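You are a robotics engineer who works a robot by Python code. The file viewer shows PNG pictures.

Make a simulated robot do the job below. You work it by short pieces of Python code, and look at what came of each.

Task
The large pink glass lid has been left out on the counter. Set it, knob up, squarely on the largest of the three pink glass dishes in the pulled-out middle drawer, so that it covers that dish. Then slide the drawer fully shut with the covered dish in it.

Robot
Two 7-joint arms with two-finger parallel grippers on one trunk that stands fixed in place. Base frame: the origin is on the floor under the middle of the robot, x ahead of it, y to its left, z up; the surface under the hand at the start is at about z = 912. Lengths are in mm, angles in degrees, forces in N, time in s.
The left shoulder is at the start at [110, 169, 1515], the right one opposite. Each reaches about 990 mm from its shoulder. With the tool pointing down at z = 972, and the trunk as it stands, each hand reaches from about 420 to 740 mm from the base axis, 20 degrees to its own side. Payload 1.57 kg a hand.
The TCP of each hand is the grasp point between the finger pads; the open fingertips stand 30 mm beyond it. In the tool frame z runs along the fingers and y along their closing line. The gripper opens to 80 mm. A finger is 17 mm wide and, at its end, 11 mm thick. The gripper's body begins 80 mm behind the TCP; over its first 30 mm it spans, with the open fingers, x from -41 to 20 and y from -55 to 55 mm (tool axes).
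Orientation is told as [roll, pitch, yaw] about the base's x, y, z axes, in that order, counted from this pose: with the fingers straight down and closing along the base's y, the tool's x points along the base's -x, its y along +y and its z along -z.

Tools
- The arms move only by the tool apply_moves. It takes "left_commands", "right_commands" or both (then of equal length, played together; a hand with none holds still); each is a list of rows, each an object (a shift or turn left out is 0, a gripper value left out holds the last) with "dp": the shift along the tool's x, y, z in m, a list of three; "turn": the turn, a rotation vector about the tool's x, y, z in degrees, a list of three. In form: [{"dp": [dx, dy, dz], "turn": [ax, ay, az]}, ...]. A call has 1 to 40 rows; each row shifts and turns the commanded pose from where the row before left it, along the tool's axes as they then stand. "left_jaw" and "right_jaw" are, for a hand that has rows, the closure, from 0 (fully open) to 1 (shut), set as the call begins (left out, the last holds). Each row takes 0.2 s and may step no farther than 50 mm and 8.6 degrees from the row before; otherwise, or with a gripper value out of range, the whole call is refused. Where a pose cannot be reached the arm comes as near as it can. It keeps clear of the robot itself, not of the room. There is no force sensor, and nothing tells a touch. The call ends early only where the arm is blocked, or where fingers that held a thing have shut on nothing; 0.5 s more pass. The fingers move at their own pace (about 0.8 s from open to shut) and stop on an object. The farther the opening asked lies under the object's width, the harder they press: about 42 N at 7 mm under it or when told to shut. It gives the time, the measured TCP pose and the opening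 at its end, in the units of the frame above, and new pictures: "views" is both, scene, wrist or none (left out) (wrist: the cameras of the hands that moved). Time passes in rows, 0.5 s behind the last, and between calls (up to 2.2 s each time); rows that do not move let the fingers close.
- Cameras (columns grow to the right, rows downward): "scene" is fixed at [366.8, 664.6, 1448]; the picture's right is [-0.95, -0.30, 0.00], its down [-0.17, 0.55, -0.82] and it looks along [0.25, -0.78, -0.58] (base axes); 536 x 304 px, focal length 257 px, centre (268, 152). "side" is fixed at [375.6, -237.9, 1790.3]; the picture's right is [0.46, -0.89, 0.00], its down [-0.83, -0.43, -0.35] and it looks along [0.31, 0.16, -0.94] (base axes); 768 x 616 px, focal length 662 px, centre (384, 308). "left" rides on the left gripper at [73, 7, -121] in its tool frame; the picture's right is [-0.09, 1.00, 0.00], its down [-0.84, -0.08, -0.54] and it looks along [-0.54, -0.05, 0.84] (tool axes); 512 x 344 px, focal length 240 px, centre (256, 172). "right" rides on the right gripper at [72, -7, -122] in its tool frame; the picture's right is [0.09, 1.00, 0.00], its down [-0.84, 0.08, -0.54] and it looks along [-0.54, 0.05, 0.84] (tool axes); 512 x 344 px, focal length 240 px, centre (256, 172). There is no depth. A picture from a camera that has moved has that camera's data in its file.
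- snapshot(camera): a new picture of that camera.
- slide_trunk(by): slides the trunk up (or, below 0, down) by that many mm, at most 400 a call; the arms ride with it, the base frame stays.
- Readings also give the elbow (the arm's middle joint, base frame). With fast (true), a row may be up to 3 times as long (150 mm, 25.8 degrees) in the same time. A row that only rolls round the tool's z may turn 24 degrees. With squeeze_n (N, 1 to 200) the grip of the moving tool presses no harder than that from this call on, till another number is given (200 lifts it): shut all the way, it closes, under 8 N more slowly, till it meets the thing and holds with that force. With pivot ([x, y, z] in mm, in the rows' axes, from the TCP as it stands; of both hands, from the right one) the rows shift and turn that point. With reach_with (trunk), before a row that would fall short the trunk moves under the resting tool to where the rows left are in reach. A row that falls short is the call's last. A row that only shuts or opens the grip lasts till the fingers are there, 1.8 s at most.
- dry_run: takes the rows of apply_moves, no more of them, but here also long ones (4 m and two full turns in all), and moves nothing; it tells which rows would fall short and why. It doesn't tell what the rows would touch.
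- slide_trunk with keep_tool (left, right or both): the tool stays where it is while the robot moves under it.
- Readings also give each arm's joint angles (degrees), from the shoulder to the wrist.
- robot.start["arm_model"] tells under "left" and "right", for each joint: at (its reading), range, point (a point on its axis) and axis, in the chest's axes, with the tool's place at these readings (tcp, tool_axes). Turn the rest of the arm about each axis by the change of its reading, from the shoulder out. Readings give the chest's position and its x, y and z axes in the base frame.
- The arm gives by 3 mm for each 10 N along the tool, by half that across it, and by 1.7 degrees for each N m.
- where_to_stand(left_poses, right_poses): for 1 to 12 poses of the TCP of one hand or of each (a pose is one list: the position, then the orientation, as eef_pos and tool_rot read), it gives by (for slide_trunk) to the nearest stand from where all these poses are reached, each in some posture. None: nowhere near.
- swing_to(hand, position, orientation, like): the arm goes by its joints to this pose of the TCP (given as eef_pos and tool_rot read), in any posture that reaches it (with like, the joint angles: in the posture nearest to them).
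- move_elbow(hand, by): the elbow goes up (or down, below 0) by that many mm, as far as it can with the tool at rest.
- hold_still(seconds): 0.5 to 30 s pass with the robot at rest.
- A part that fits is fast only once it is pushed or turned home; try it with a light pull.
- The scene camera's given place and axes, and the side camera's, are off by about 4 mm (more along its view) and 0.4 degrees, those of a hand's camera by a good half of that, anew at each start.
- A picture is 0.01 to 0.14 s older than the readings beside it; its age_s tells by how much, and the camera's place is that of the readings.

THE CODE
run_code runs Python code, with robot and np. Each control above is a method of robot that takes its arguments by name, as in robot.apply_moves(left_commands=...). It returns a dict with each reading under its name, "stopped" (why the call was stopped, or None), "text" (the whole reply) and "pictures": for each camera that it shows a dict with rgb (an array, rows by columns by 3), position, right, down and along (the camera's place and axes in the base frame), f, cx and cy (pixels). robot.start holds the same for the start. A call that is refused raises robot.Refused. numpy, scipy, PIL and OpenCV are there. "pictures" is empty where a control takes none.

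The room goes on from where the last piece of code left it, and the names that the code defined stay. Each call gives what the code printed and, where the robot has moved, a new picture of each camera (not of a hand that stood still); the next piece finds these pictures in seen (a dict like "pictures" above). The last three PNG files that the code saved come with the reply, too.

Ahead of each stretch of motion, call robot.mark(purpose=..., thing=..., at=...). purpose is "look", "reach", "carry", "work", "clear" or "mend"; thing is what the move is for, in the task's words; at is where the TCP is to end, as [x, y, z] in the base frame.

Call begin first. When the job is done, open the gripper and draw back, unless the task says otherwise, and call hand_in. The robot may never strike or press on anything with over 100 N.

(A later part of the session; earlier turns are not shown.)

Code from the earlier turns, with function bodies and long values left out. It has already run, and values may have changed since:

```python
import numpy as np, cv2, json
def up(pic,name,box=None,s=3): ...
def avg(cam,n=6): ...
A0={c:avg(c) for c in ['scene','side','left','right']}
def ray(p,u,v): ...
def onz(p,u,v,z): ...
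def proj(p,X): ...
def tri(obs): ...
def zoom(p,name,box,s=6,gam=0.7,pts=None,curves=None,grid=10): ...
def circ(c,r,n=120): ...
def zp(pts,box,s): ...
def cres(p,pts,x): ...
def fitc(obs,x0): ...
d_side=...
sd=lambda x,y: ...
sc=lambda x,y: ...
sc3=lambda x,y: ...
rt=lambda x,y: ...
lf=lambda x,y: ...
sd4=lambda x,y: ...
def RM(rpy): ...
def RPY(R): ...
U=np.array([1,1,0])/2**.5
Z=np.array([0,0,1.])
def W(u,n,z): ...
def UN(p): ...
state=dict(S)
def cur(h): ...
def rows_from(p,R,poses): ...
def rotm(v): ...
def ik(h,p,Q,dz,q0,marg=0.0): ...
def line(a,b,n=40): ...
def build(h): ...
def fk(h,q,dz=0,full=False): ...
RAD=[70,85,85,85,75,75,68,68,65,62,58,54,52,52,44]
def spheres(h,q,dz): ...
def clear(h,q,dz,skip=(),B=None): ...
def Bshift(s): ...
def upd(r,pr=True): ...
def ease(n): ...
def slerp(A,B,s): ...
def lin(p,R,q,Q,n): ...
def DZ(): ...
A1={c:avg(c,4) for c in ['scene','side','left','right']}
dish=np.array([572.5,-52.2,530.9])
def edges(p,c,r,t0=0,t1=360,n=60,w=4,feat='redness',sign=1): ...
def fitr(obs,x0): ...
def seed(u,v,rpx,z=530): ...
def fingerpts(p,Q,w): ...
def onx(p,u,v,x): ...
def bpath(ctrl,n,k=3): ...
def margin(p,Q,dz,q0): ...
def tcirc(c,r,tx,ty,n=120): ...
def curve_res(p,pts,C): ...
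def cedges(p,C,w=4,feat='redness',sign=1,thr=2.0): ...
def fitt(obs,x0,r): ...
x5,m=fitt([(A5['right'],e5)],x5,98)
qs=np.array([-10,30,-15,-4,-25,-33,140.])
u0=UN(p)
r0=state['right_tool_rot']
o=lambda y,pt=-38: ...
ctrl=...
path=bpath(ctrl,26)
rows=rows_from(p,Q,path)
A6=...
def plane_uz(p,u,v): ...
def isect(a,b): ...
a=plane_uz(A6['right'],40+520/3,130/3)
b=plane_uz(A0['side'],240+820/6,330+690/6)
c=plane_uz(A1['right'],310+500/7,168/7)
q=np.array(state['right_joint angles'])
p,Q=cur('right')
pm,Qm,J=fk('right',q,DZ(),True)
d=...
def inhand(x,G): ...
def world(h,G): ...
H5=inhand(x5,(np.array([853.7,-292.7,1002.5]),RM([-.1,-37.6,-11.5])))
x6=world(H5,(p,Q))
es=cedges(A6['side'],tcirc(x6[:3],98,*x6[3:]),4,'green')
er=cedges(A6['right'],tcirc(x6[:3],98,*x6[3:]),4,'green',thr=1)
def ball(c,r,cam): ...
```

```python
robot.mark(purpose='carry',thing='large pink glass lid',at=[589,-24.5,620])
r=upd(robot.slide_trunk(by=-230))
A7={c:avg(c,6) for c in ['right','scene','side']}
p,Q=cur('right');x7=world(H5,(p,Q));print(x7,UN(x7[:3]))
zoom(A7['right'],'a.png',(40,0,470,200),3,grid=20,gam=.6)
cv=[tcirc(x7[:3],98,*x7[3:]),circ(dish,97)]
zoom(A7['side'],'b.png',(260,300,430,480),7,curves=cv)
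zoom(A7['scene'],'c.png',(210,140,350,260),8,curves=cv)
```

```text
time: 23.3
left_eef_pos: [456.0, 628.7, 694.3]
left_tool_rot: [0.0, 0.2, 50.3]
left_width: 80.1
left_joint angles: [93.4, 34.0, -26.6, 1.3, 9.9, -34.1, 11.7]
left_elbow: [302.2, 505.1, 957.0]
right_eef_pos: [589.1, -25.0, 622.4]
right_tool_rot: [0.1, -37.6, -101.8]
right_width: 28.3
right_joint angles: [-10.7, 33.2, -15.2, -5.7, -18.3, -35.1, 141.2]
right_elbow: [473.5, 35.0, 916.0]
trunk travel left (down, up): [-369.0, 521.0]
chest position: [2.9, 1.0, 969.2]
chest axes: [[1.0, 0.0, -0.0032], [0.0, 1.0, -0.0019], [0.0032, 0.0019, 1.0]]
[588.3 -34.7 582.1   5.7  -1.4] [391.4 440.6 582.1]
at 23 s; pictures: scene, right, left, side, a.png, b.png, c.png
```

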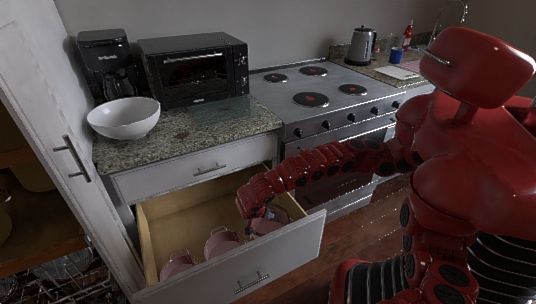

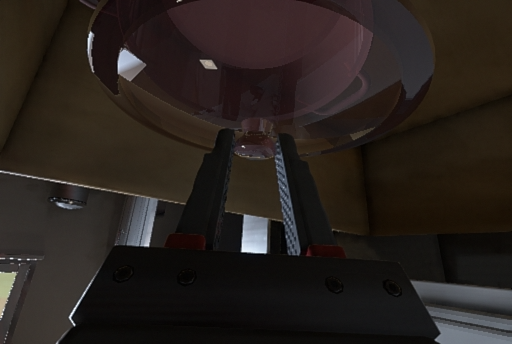

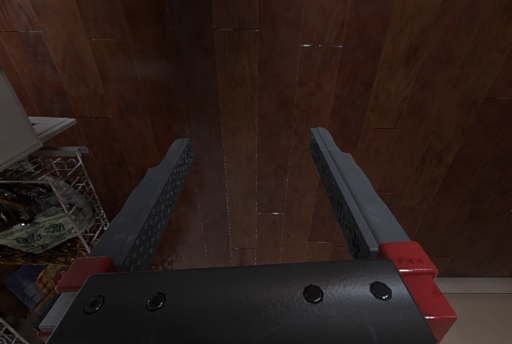

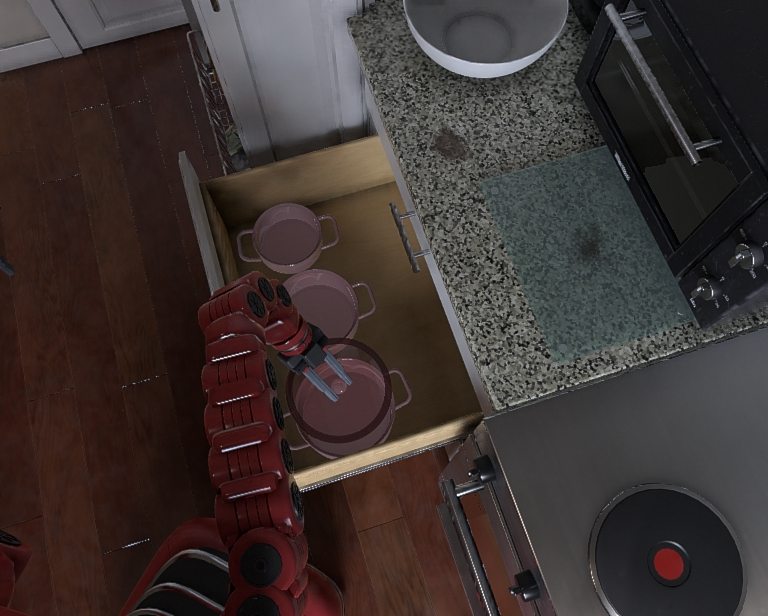

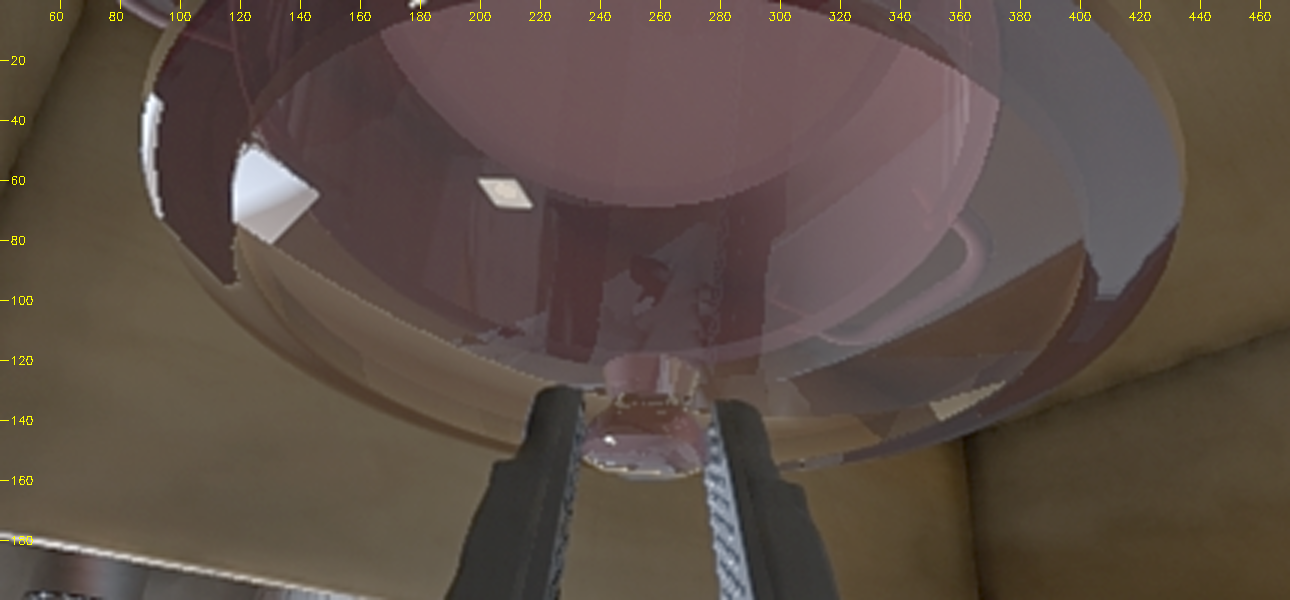

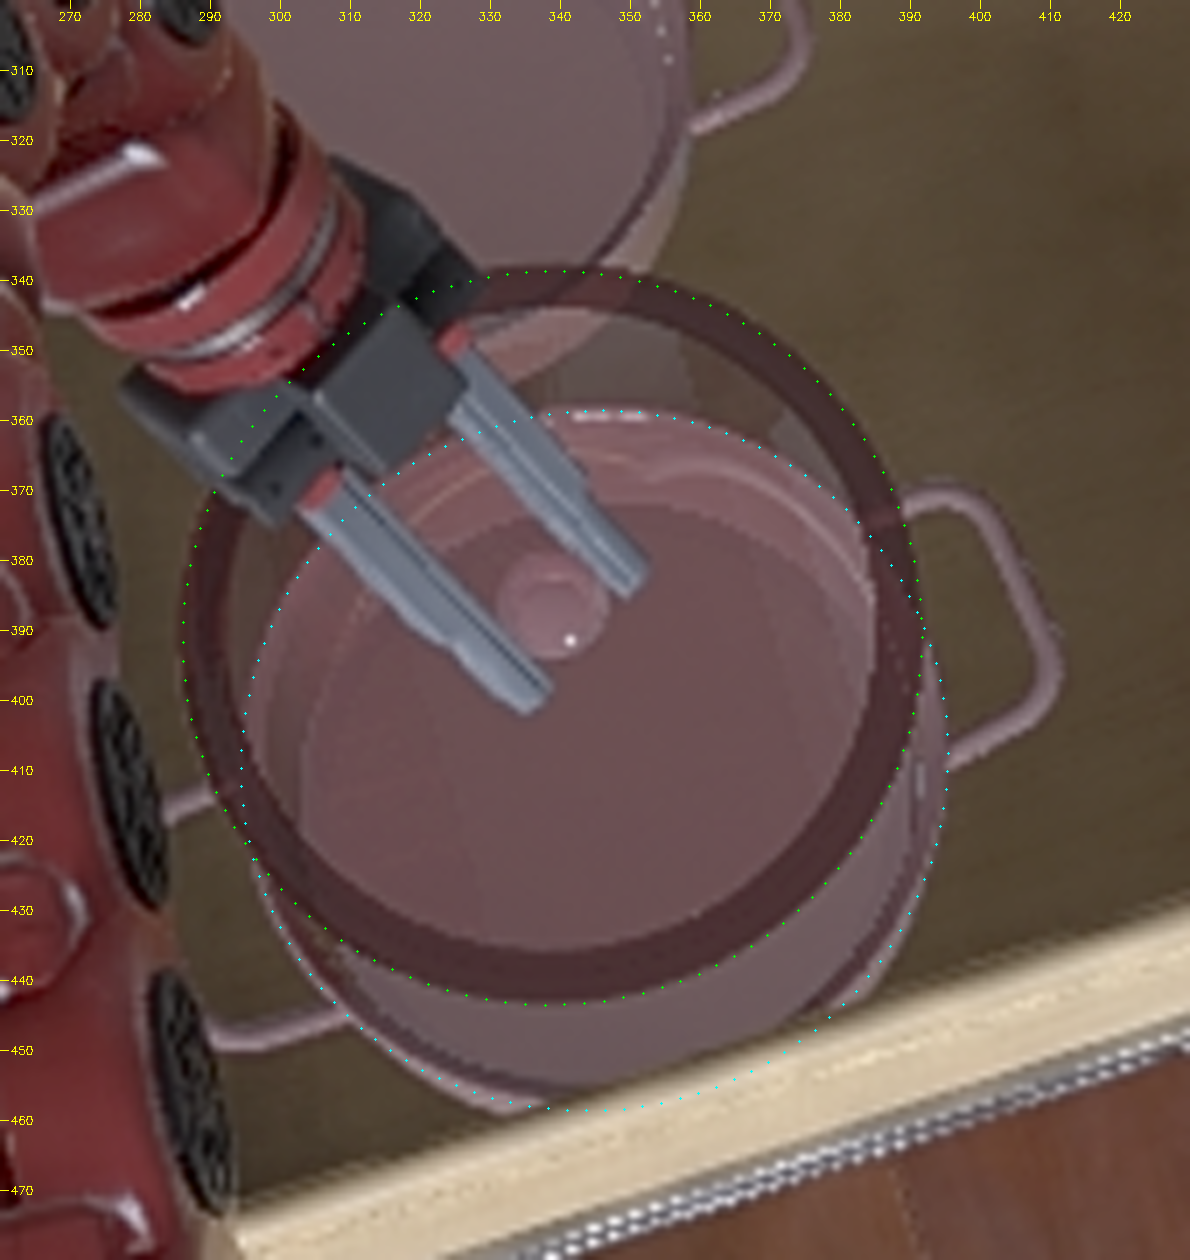

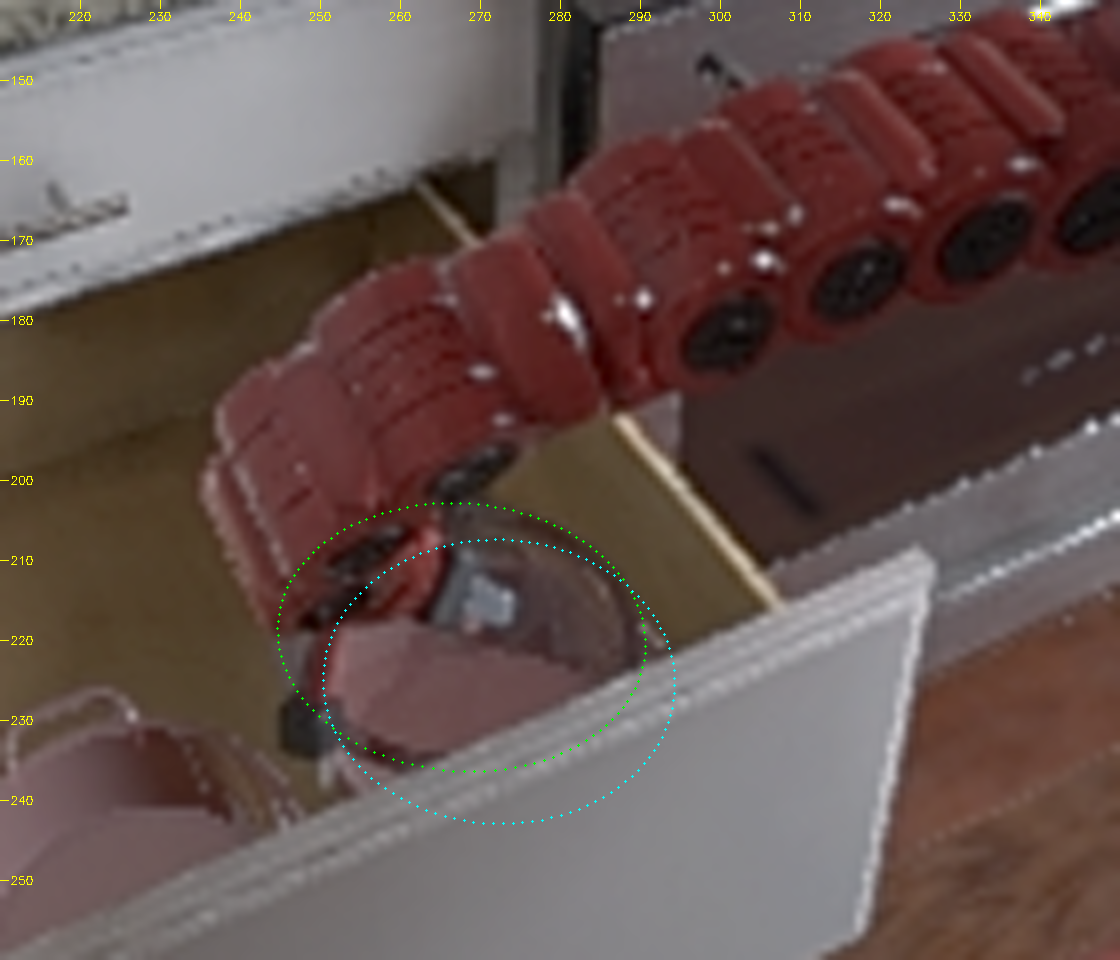

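```python
d_r7=zp([(232,30),(243,100),(300,222),(360,280),(440,325),(530,352),(760,352),(850,312),(920,258),(970,185),(997,110),(1000,50)],(40,0),3)
f,res=fitc([(A0['side'],d_side),(A7['right'],d_r7)],[572,-52,525,97]);print(f,res)
er=cedges(A7['right'],circ(f[:3],f[3],200),3,'pink',thr=.5)
es=cedges(A1['side'],circ(f[:3],f[3],120),2.5,'blue',thr=3);es=es[(es[:,1]<432)|((es[:,0]<320)&(es[:,1]<440))]
el=cedges(A1['left'],circ(f[:3],f[3],120),4,'blue',thr=3)
er1=cedges(A1['right'],circ(f[:3],f[3],120),4,'blue',thr=3)
print(len(er),len(es),len(el))
for obs in [[(A7['right'],er),(A1['side'],es)],[(A7['right'],er),(A1['left'],el)],[(A7['right'],er),(A1['right'],er1)],[(A7['right'],er),(A1['side'],es),(A1['left'],el),(A1['right'],er1)]]:
    print(fitr(obs,f))
fd=fitr([(A7['right'],er),(A1['side'],es)],f)[0]
ls=cedges(A7['side'],tcirc(x7[:3],98,*x7[3:]),3,'green');lr=cedges(A7['right'],tcirc(x7[:3],98,*x7[3:]),4,'pink',thr=.5)
print(fitt([(A7['side'],ls),(A7['right'],lr)],x7,98),fitt([(A7['right'],lr)],x7,98))
zoom(A7['right'],'a.png',(40,0,470,200),3,grid=20,gam=.6,curves=[tcirc(x7[:3],98,*x7[3:]),circ(fd[:3],fd[3])])
zoom(A1['side'],'b.png',(270,345,420,470),8,curves=[circ(fd[:3],fd[3])])
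zoom(A6['right'],'c.png',(290,30,450,170),8,gam=.6)
```

```text
[571.4 -50.6 521.5  96.7] [ 2.5  1.7  0.3 -0.3  0.3 -0.1 -1.2 -2.2  1.6  1.   0.8  1.2  1.   0.1 -1.4 -0.5  2.8  2.8  1.1 -1.1 -1.4 -2.1 -1.5 -1.5  0.   0.4]
115 79 60
(array([571.6, -51.1, 518.7,  98. ]), 0.41)
(array([570.3, -56.6, 514.1, 100.6]), 0.22)
(array([572. , -49.5, 521. ,  96.3]), 0.48)
(array([571.8, -50.6, 519.7,  97.4]), 0.59)
(array([588. , -34.7, 581.9,   5. ,  -0.8]), 0.46) (array([587.2, -35.2, 581.8,   5.2,  -1.1]), 0.35)
at 23 s; pictures: a.png, b.png, c.png
```

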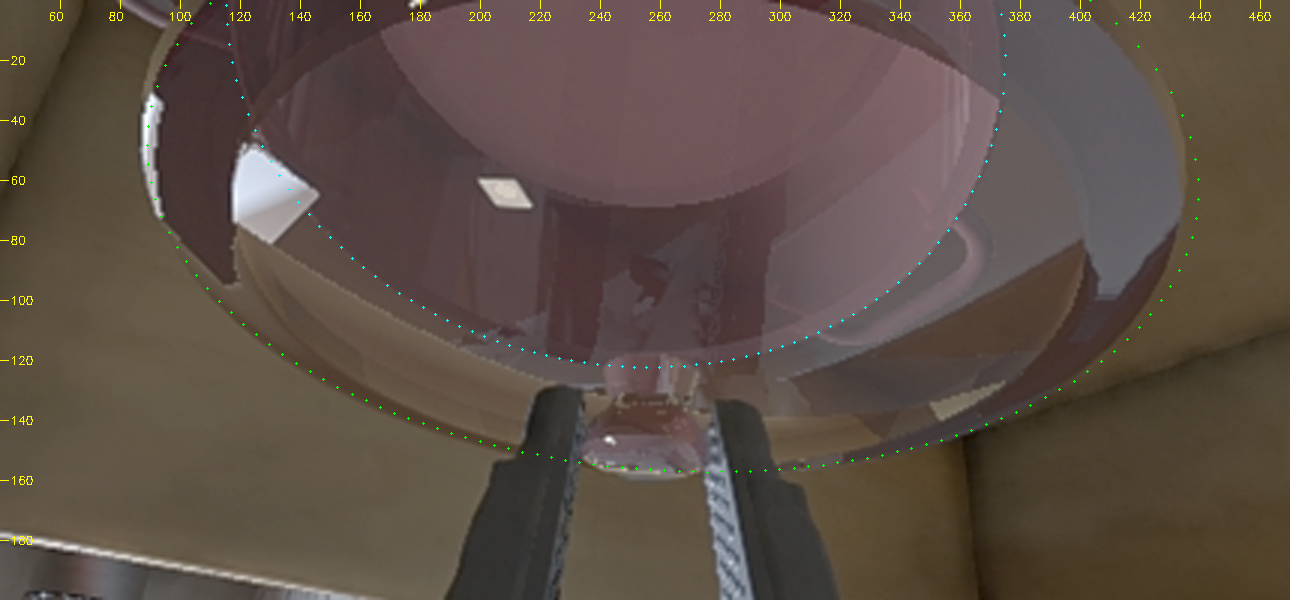

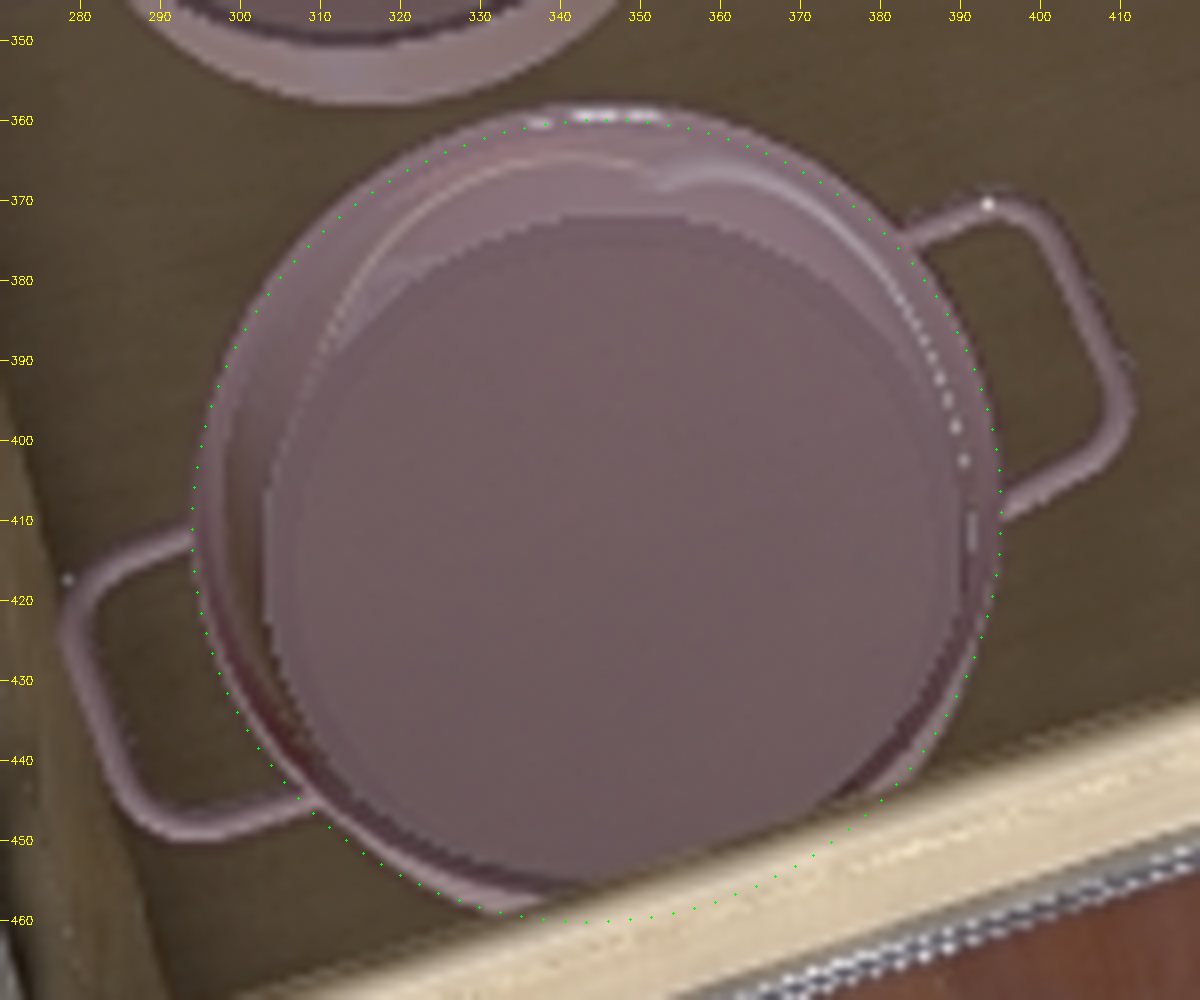

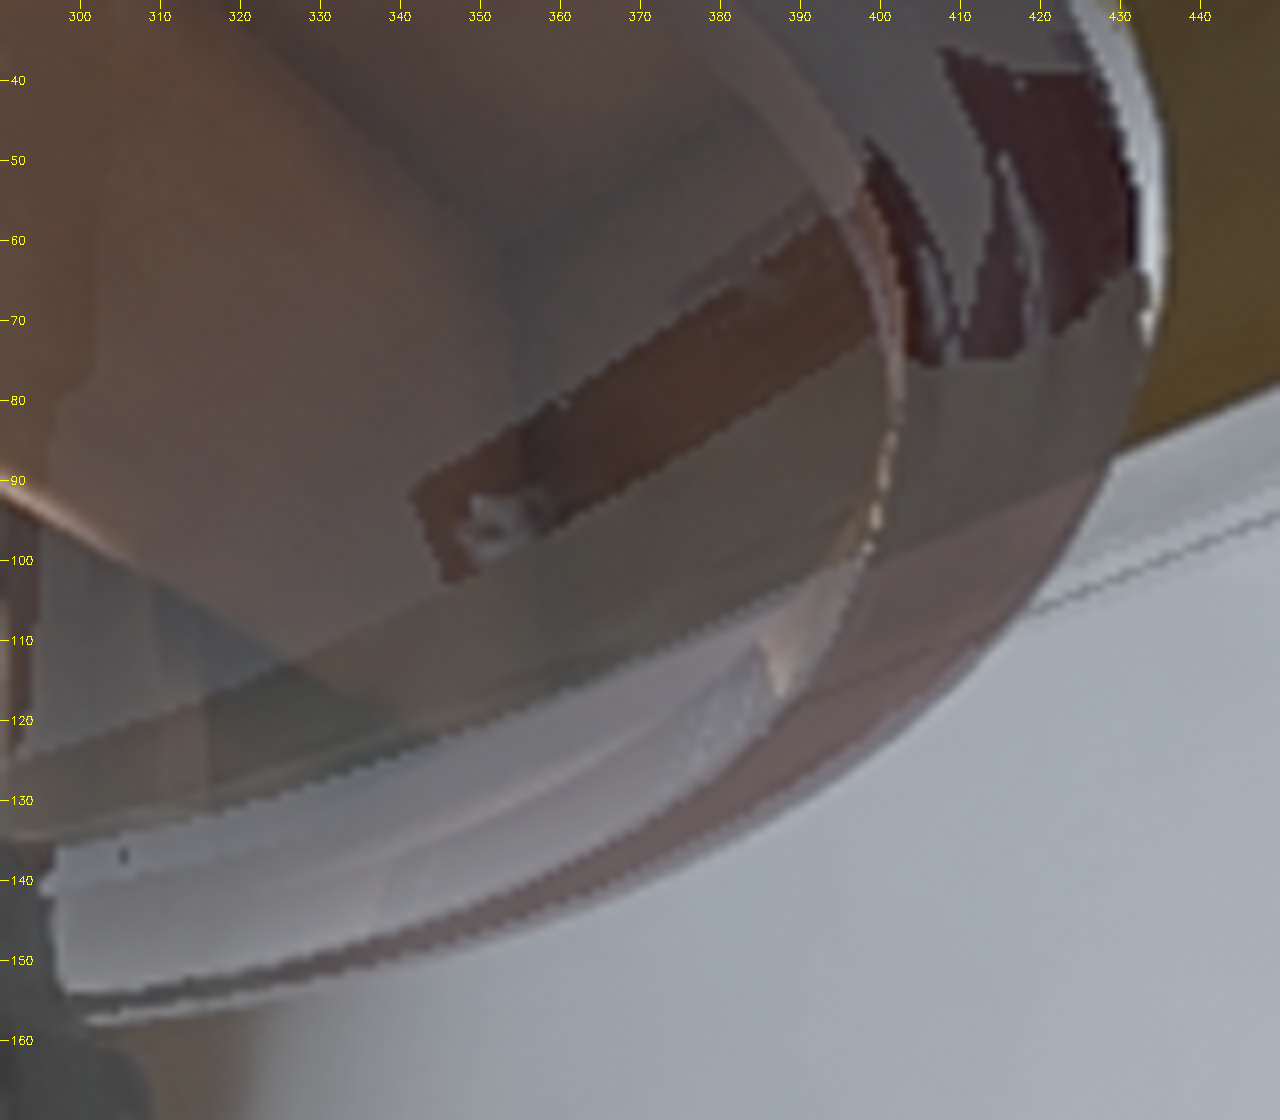

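```python
dish=np.array([573.3,-50.4,520.])
p,Q=cur('right')
Qd=RM([0.1,-37.8,-106]);fw=np.array([np.cos(np.radians(-106)),np.sin(np.radians(-106)),0])
tgt=dish-1.6*fw+[0,0,19]-Qd@H5[0];print(tgt,UN(tgt))
q=np.array(state['right_joint angles'])
for dzz in (0,-17):
    q2,e,a=ik('right',tgt+[0,0,dzz],Qd,DZ(),q);print(q2,e,clear('right',q2,DZ()))
ut=UN(tgt)
path=bpath([[*UN(p),*state['right_tool_rot']],[ut[0],ut[1],ut[2]+18,0.1,-37.8,-106],[*ut,0.1,-37.8,-106]],9)
d=robot.dry_run(right_commands=rows_from(p,Q,path+[(tgt-[0,0,18],Qd)]))['text'];print(d)
if d.startswith('every'):
    robot.mark(purpose='carry',thing='large pink glass lid',at=(tgt-[0,0,16]).tolist())
    r=upd(robot.apply_moves(right_commands=rows_from(p,Q,path)))
    A8={c:avg(c,6) for c in ['right','scene','side']}
    p,Q=cur('right');x8=world(H5,(p,Q));print(x8)
    lr=cedges(A8['right'],tcirc(x8[:3],98,*x8[3:]),5,'pink',thr=.5);xl,m=fitt([(A8['right'],lr)],x8,98);print(xl,m)
    zoom(A8['right'],'a.png',(60,0,450,180),3.5,grid=20,gam=.5)
    zoom(A8['right'],'c.png',(60,0,450,180),3.5,grid=20,gam=.5,curves=[tcirc(xl[:3],98,*xl[3:]),circ(fd[:3],fd[3])])
    zoom(A8['side'],'b.png',(270,335,420,470),8,curves=[tcirc(x8[:3],98,*x8[3:]),circ([574,-50,520],98)])
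```

```text
[575.3 -39.1 579.3] [379.2 434.4 579.3]
[-11.   31.2 -13.8  -5.4 -20.  -34.3 145.1] 0.0016114850209018386 (39, 'j13', 'front')
[-13.1  30.  -12.2  -4.6 -22.  -34.2 144.6] 0.004807947346519388 (32, 'j13', 'front')
every row is in reach
time: 25.9
left_eef_pos: [457.8, 628.6, 693.0]
left_tool_rot: [0.0, 0.2, 50.3]
left_width: 80.1
left_joint angles: [93.3, 33.9, -26.6, 1.3, 9.9, -34.0, 11.7]
left_elbow: [299.7, 504.0, 957.4]
right_eef_pos: [575.0, -38.6, 577.1]
right_tool_rot: [0.0, -38.2, -106.0]
right_width: 28.3
right_joint angles: [-15.3, 32.4, -11.2, -7.5, -19.5, -32.6, 145.5]
right_elbow: [475.9, 34.5, 890.2]
right joints allow a turn about the tool's z of: [30.0, -310.0]
trunk travel left (down, up): [-369.0, 521.0]
chest position: [2.8, 0.9, 969.3]
chest axes: [[1.0, 0.0, -0.0031], [0.0, 1.0, -0.0019], [0.0031, 0.0019, 1.0]]
[573.3 -48.7 536.9   5.1  -1.5]
[572.2 -49.5 536.5   4.4  -0.9] 0.48
at 26 s; pictures: scene, right, side, a.png, c.png, b.png
```

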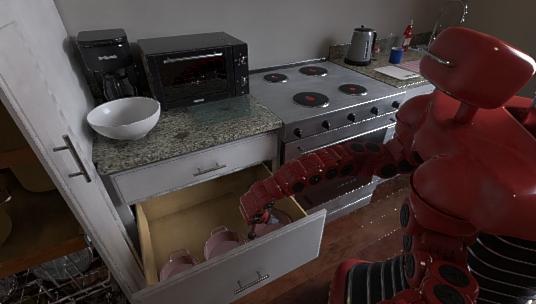

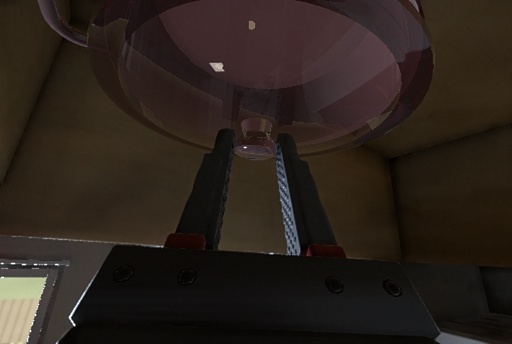

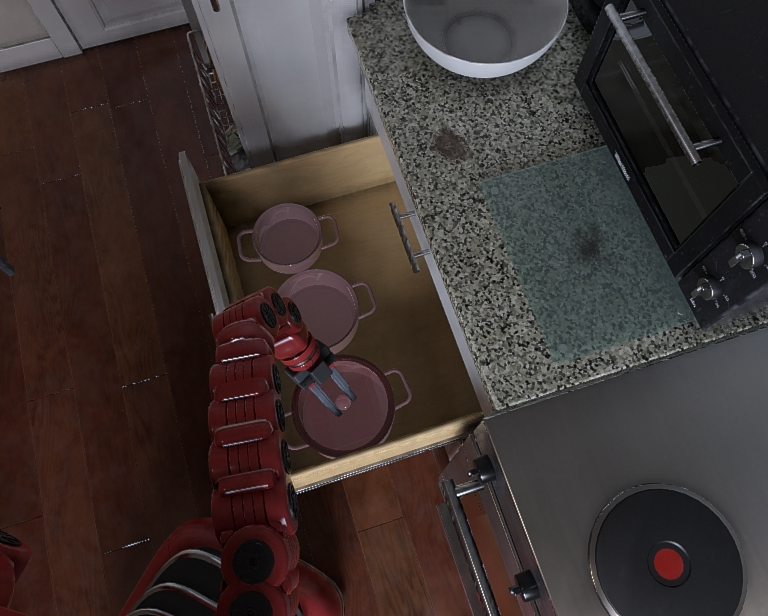

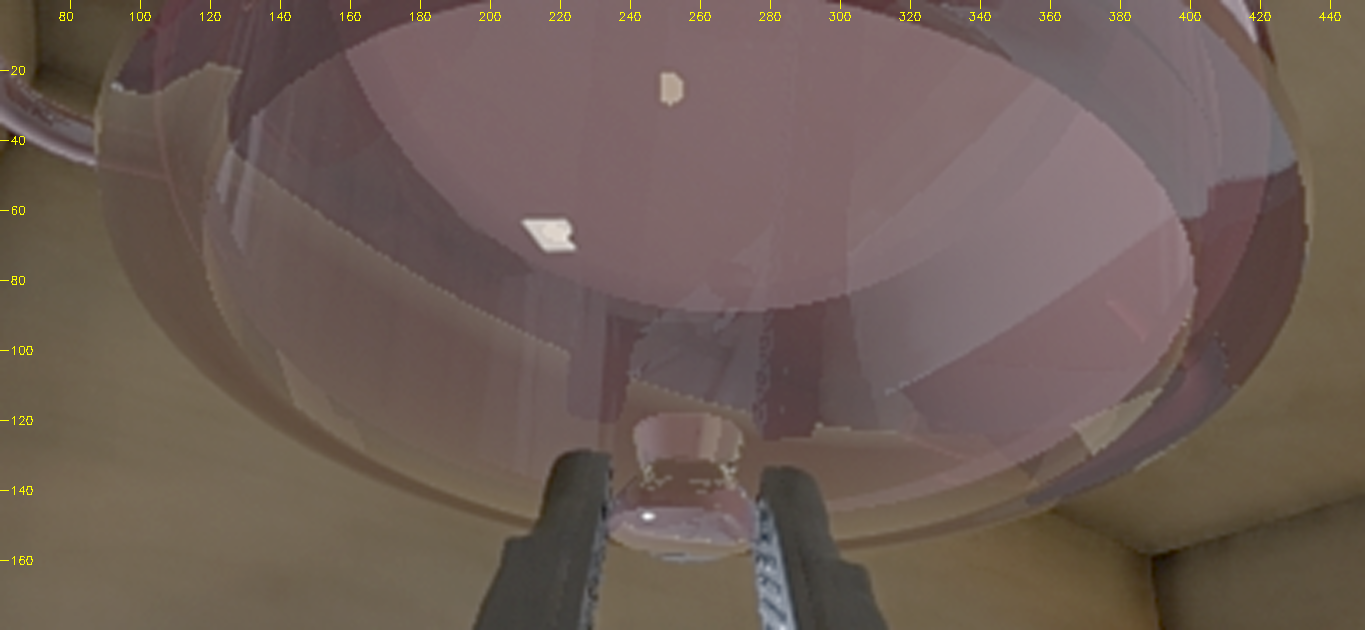

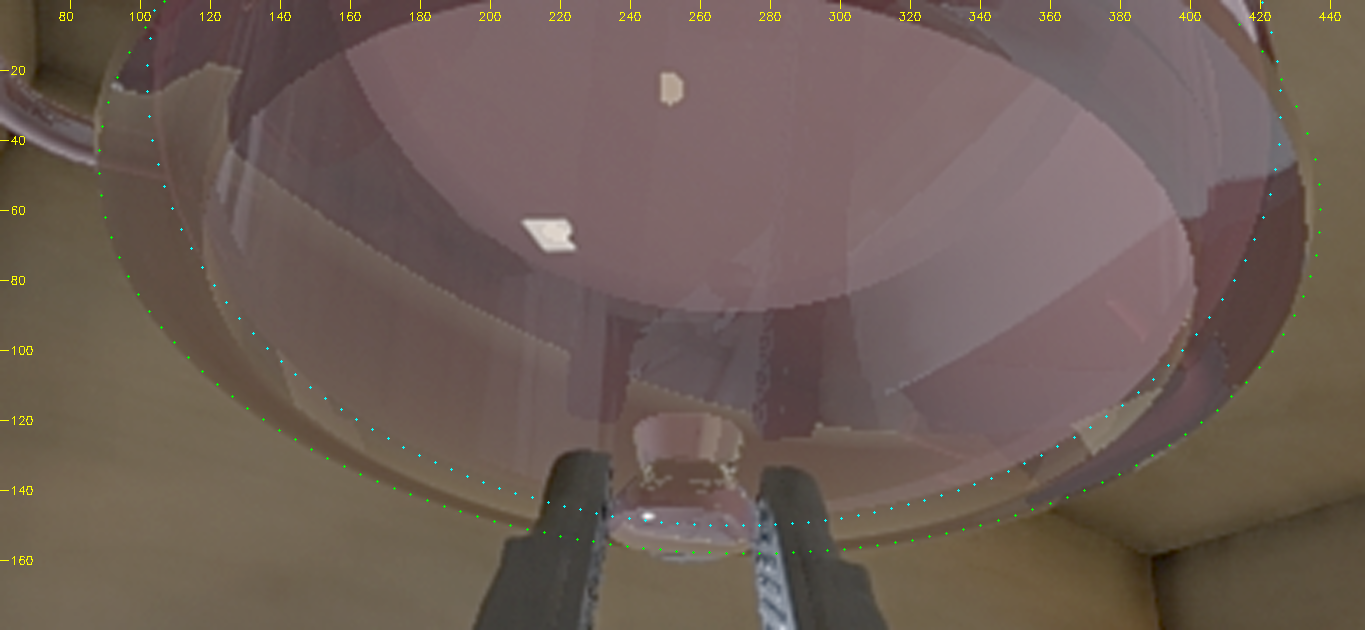

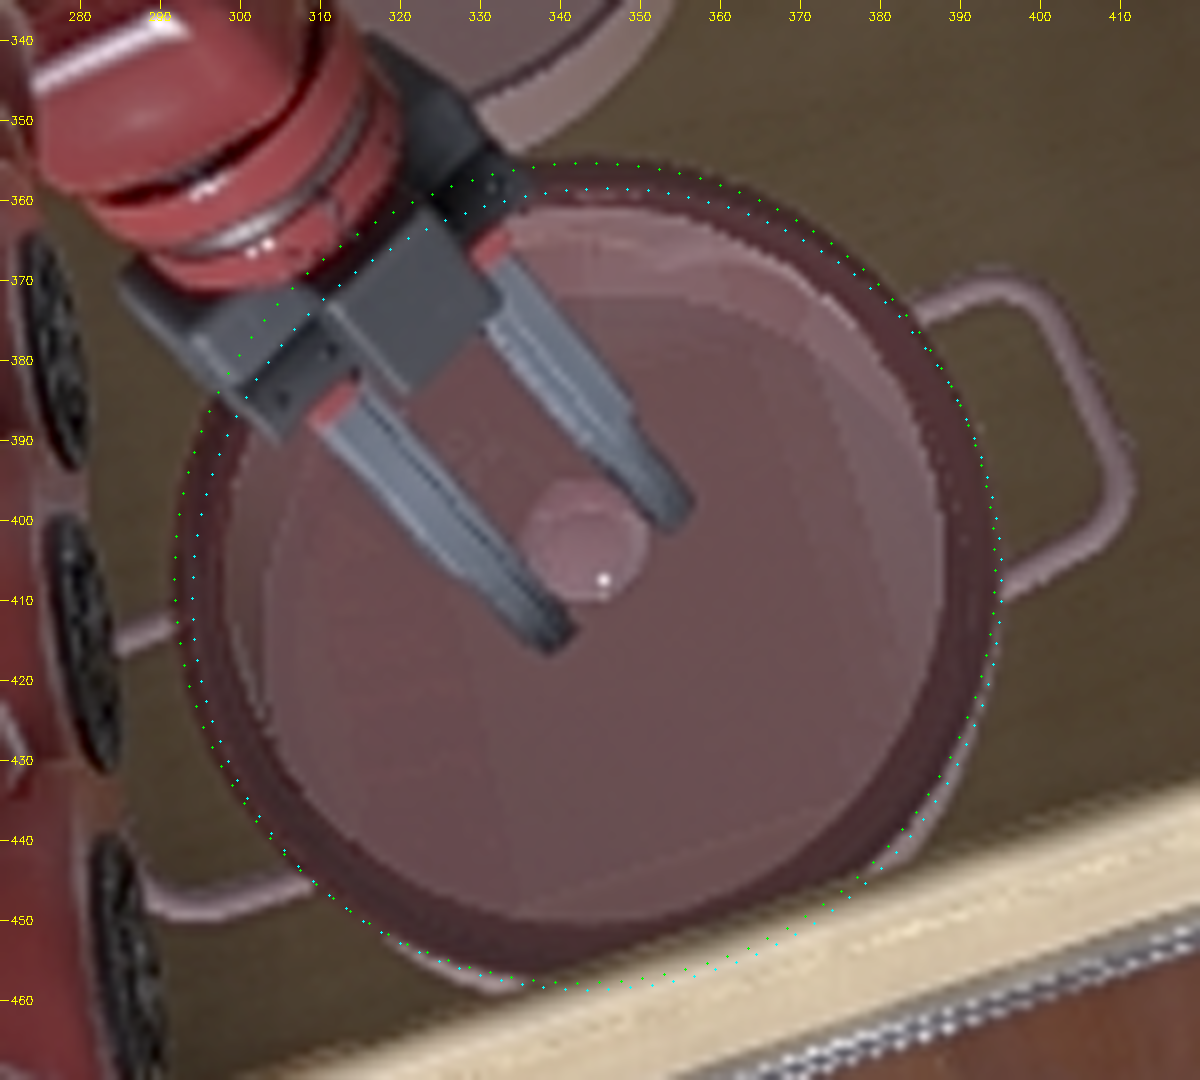

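```python
p,Q=cur('right')
t2=p+1.6*Q[:,1]+0.6*fw-[0,0,14]
robot.mark(purpose='carry',thing='large pink glass lid',at=t2.tolist())
r=upd(robot.apply_moves(right_commands=rows_from(p,Q,lin(p,Q,t2,Q,6))))
print(t2)
A9={c:avg(c,6) for c in ['right','side']}
p,Q=cur('right');x9=world(H5,(p,Q));print(x9)
x9[3:]*=.3;x9[:3]+=2*fw
lr=cedges(A9['right'],tcirc(x9[:3],98,*x9[3:]),7,'pink',thr=.5);xl,m=fitt([(A9['right'],lr)],x9,98);print(xl,m)
zoom(A9['right'],'a.png',(60,0,450,180),3.5,grid=20,gam=.5)
zoom(A9['side'],'b.png',(270,335,420,470),8,curves=[circ([574,-50,520],98)])
```

```text
time: 27.3
left_eef_pos: [457.4, 628.7, 693.1]
left_tool_rot: [-0.1, 0.2, 50.4]
left_width: 80.1
left_joint angles: [93.3, 33.9, -26.6, 1.3, 9.9, -34.0, 11.7]
left_elbow: [302.4, 505.5, 956.8]
right_eef_pos: [575.3, -39.8, 565.3]
right_tool_rot: [-0.4, -38.3, -105.7]
right_width: 28.3
right_joint angles: [-15.3, 31.2, -10.8, -6.2, -21.0, -33.2, 144.7]
right_elbow: [476.2, 27.7, 875.3]
right joints allow a turn about the tool's z of: [40.0, -310.0]
trunk travel left (down, up): [-369.0, 521.0]
chest position: [2.7, 0.6, 967.9]
chest axes: [[1.0, 0.0001, -0.0025], [-0.0001, 1.0, -0.002], [0.0025, 0.002, 1.0]]
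[576.4 -39.6 563.1]
[573.4 -49.9 525.1   5.1  -1.2]
[570.9 -53.3 525.8   0.4   0.5] 0.77
at 27 s; pictures: scene, right, side, a.png, b.png
```

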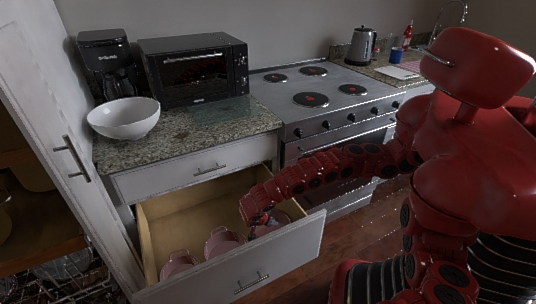

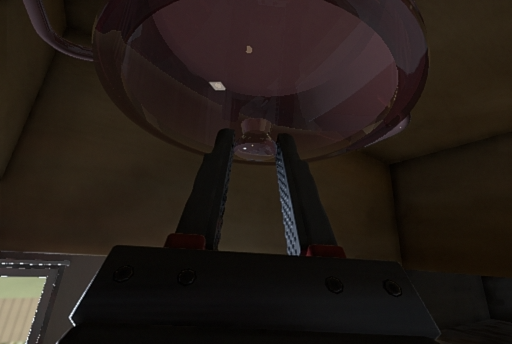

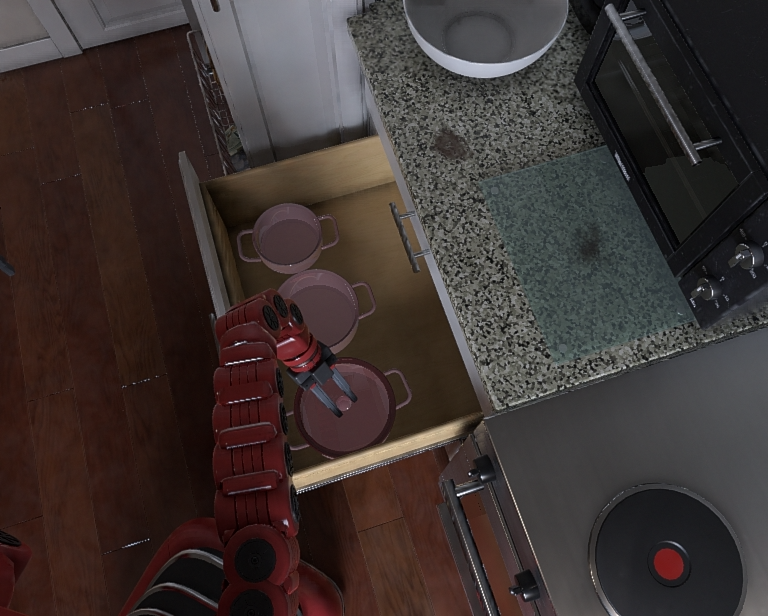

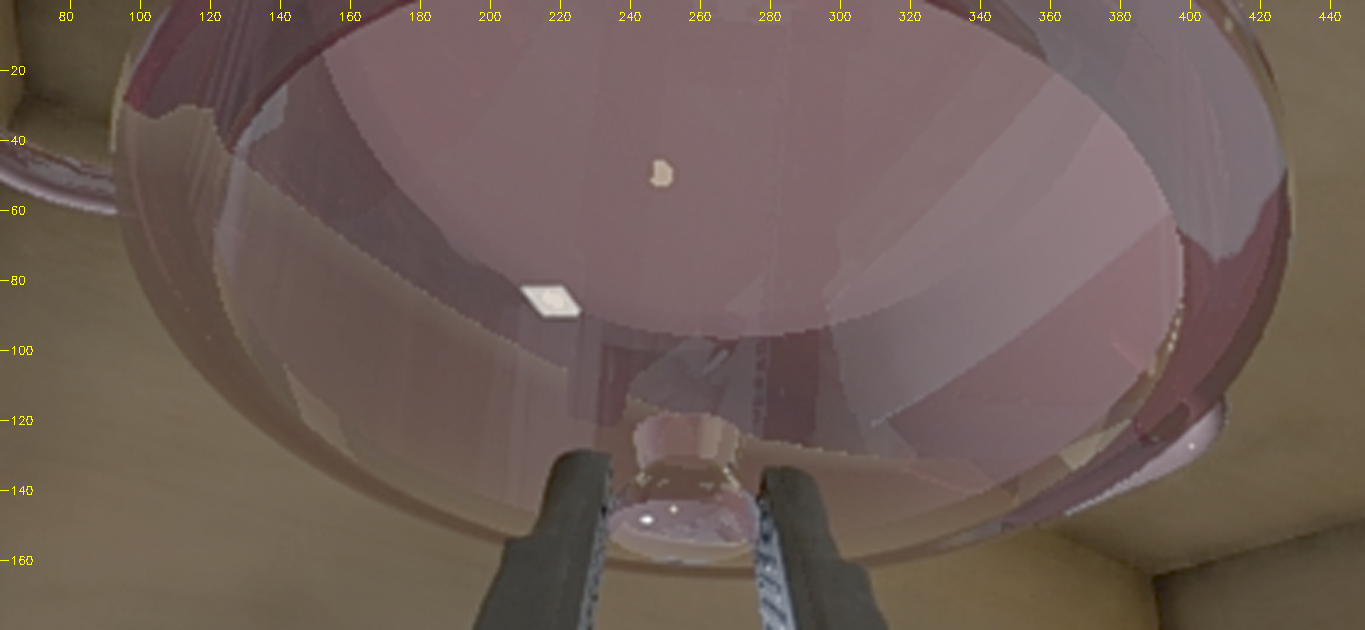

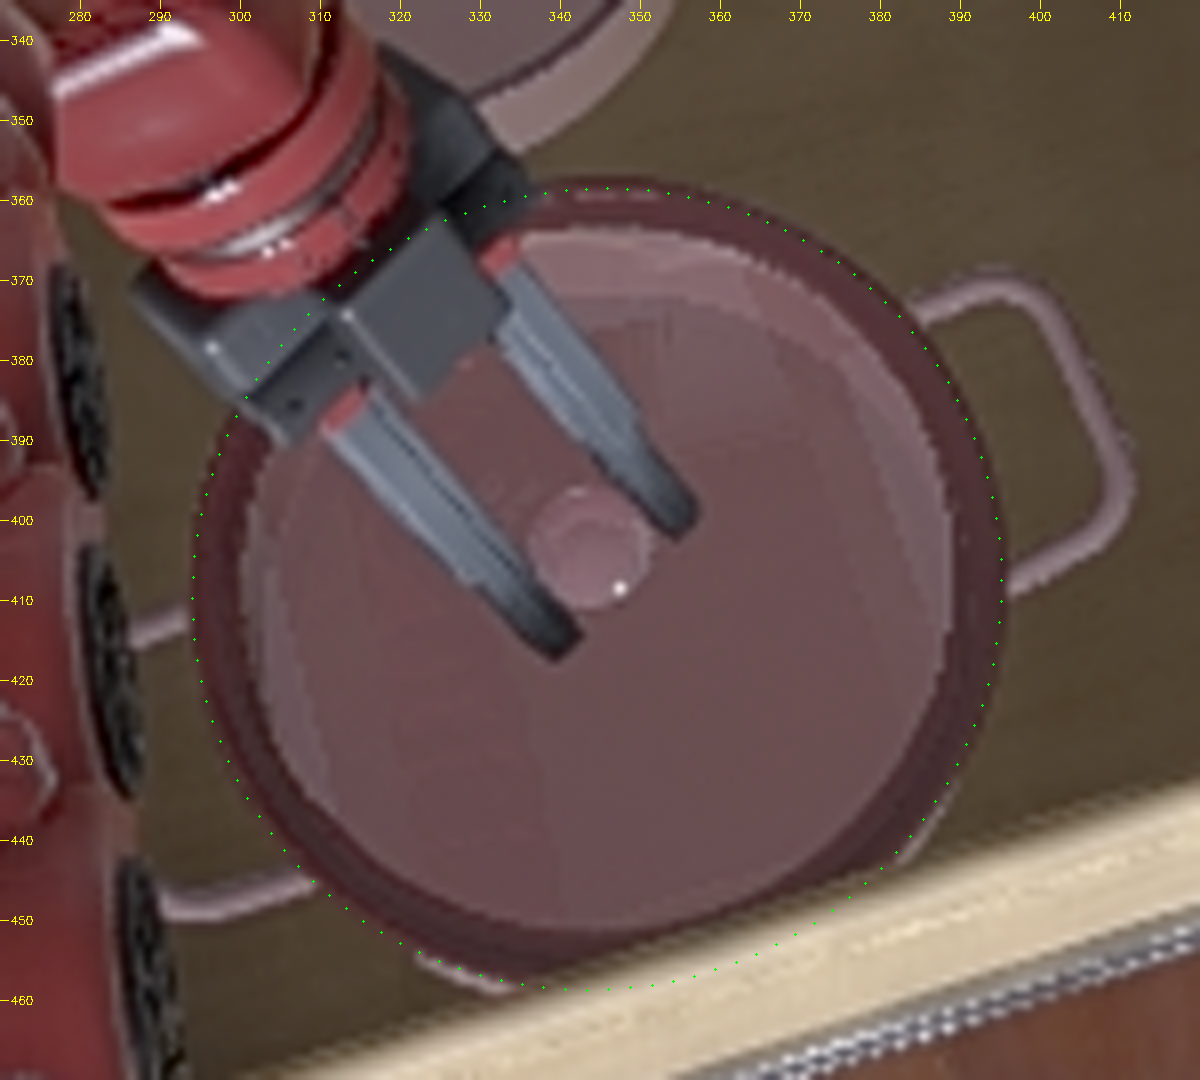

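```python
robot.mark(purpose='clear',thing='large pink glass lid',at=list(state['right_eef_pos']))
r=upd(robot.apply_moves(right_commands=[{}],right_jaw=0.35))
A10={c:avg(c,6) for c in ['right','side']}
zoom(A10['right'],'a.png',(60,0,450,180),3.5,grid=20,gam=.5)
zoom(A10['side'],'b.png',(270,335,420,470),8,curves=[circ([574,-50,525],98)])
```

```text
time: 28.2
left_eef_pos: [457.6, 628.6, 692.9]
left_tool_rot: [-0.1, 0.2, 50.4]
left_width: 80.1
left_joint angles: [93.3, 33.9, -26.6, 1.2, 9.9, -34.0, 11.7]
left_elbow: [301.4, 505.4, 959.2]
right_eef_pos: [576.0, -40.3, 562.5]
right_tool_rot: [0.0, -38.2, -106.0]
right_width: 52.4
right_joint angles: [-15.2, 31.4, -10.9, -6.7, -20.8, -32.7, 145.3]
right_elbow: [476.2, 27.7, 875.3]
right joints allow a turn about the tool's z of: [40.0, -310.0]
trunk travel left (down, up): [-369.0, 521.0]
chest position: [2.9, 0.5, 967.7]
chest axes: [[1.0, 0.0, -0.0028], [0.0, 1.0, -0.0019], [0.0028, 0.0019, 1.0]]
at 28 s; pictures: scene, right, side, a.png, b.png
```

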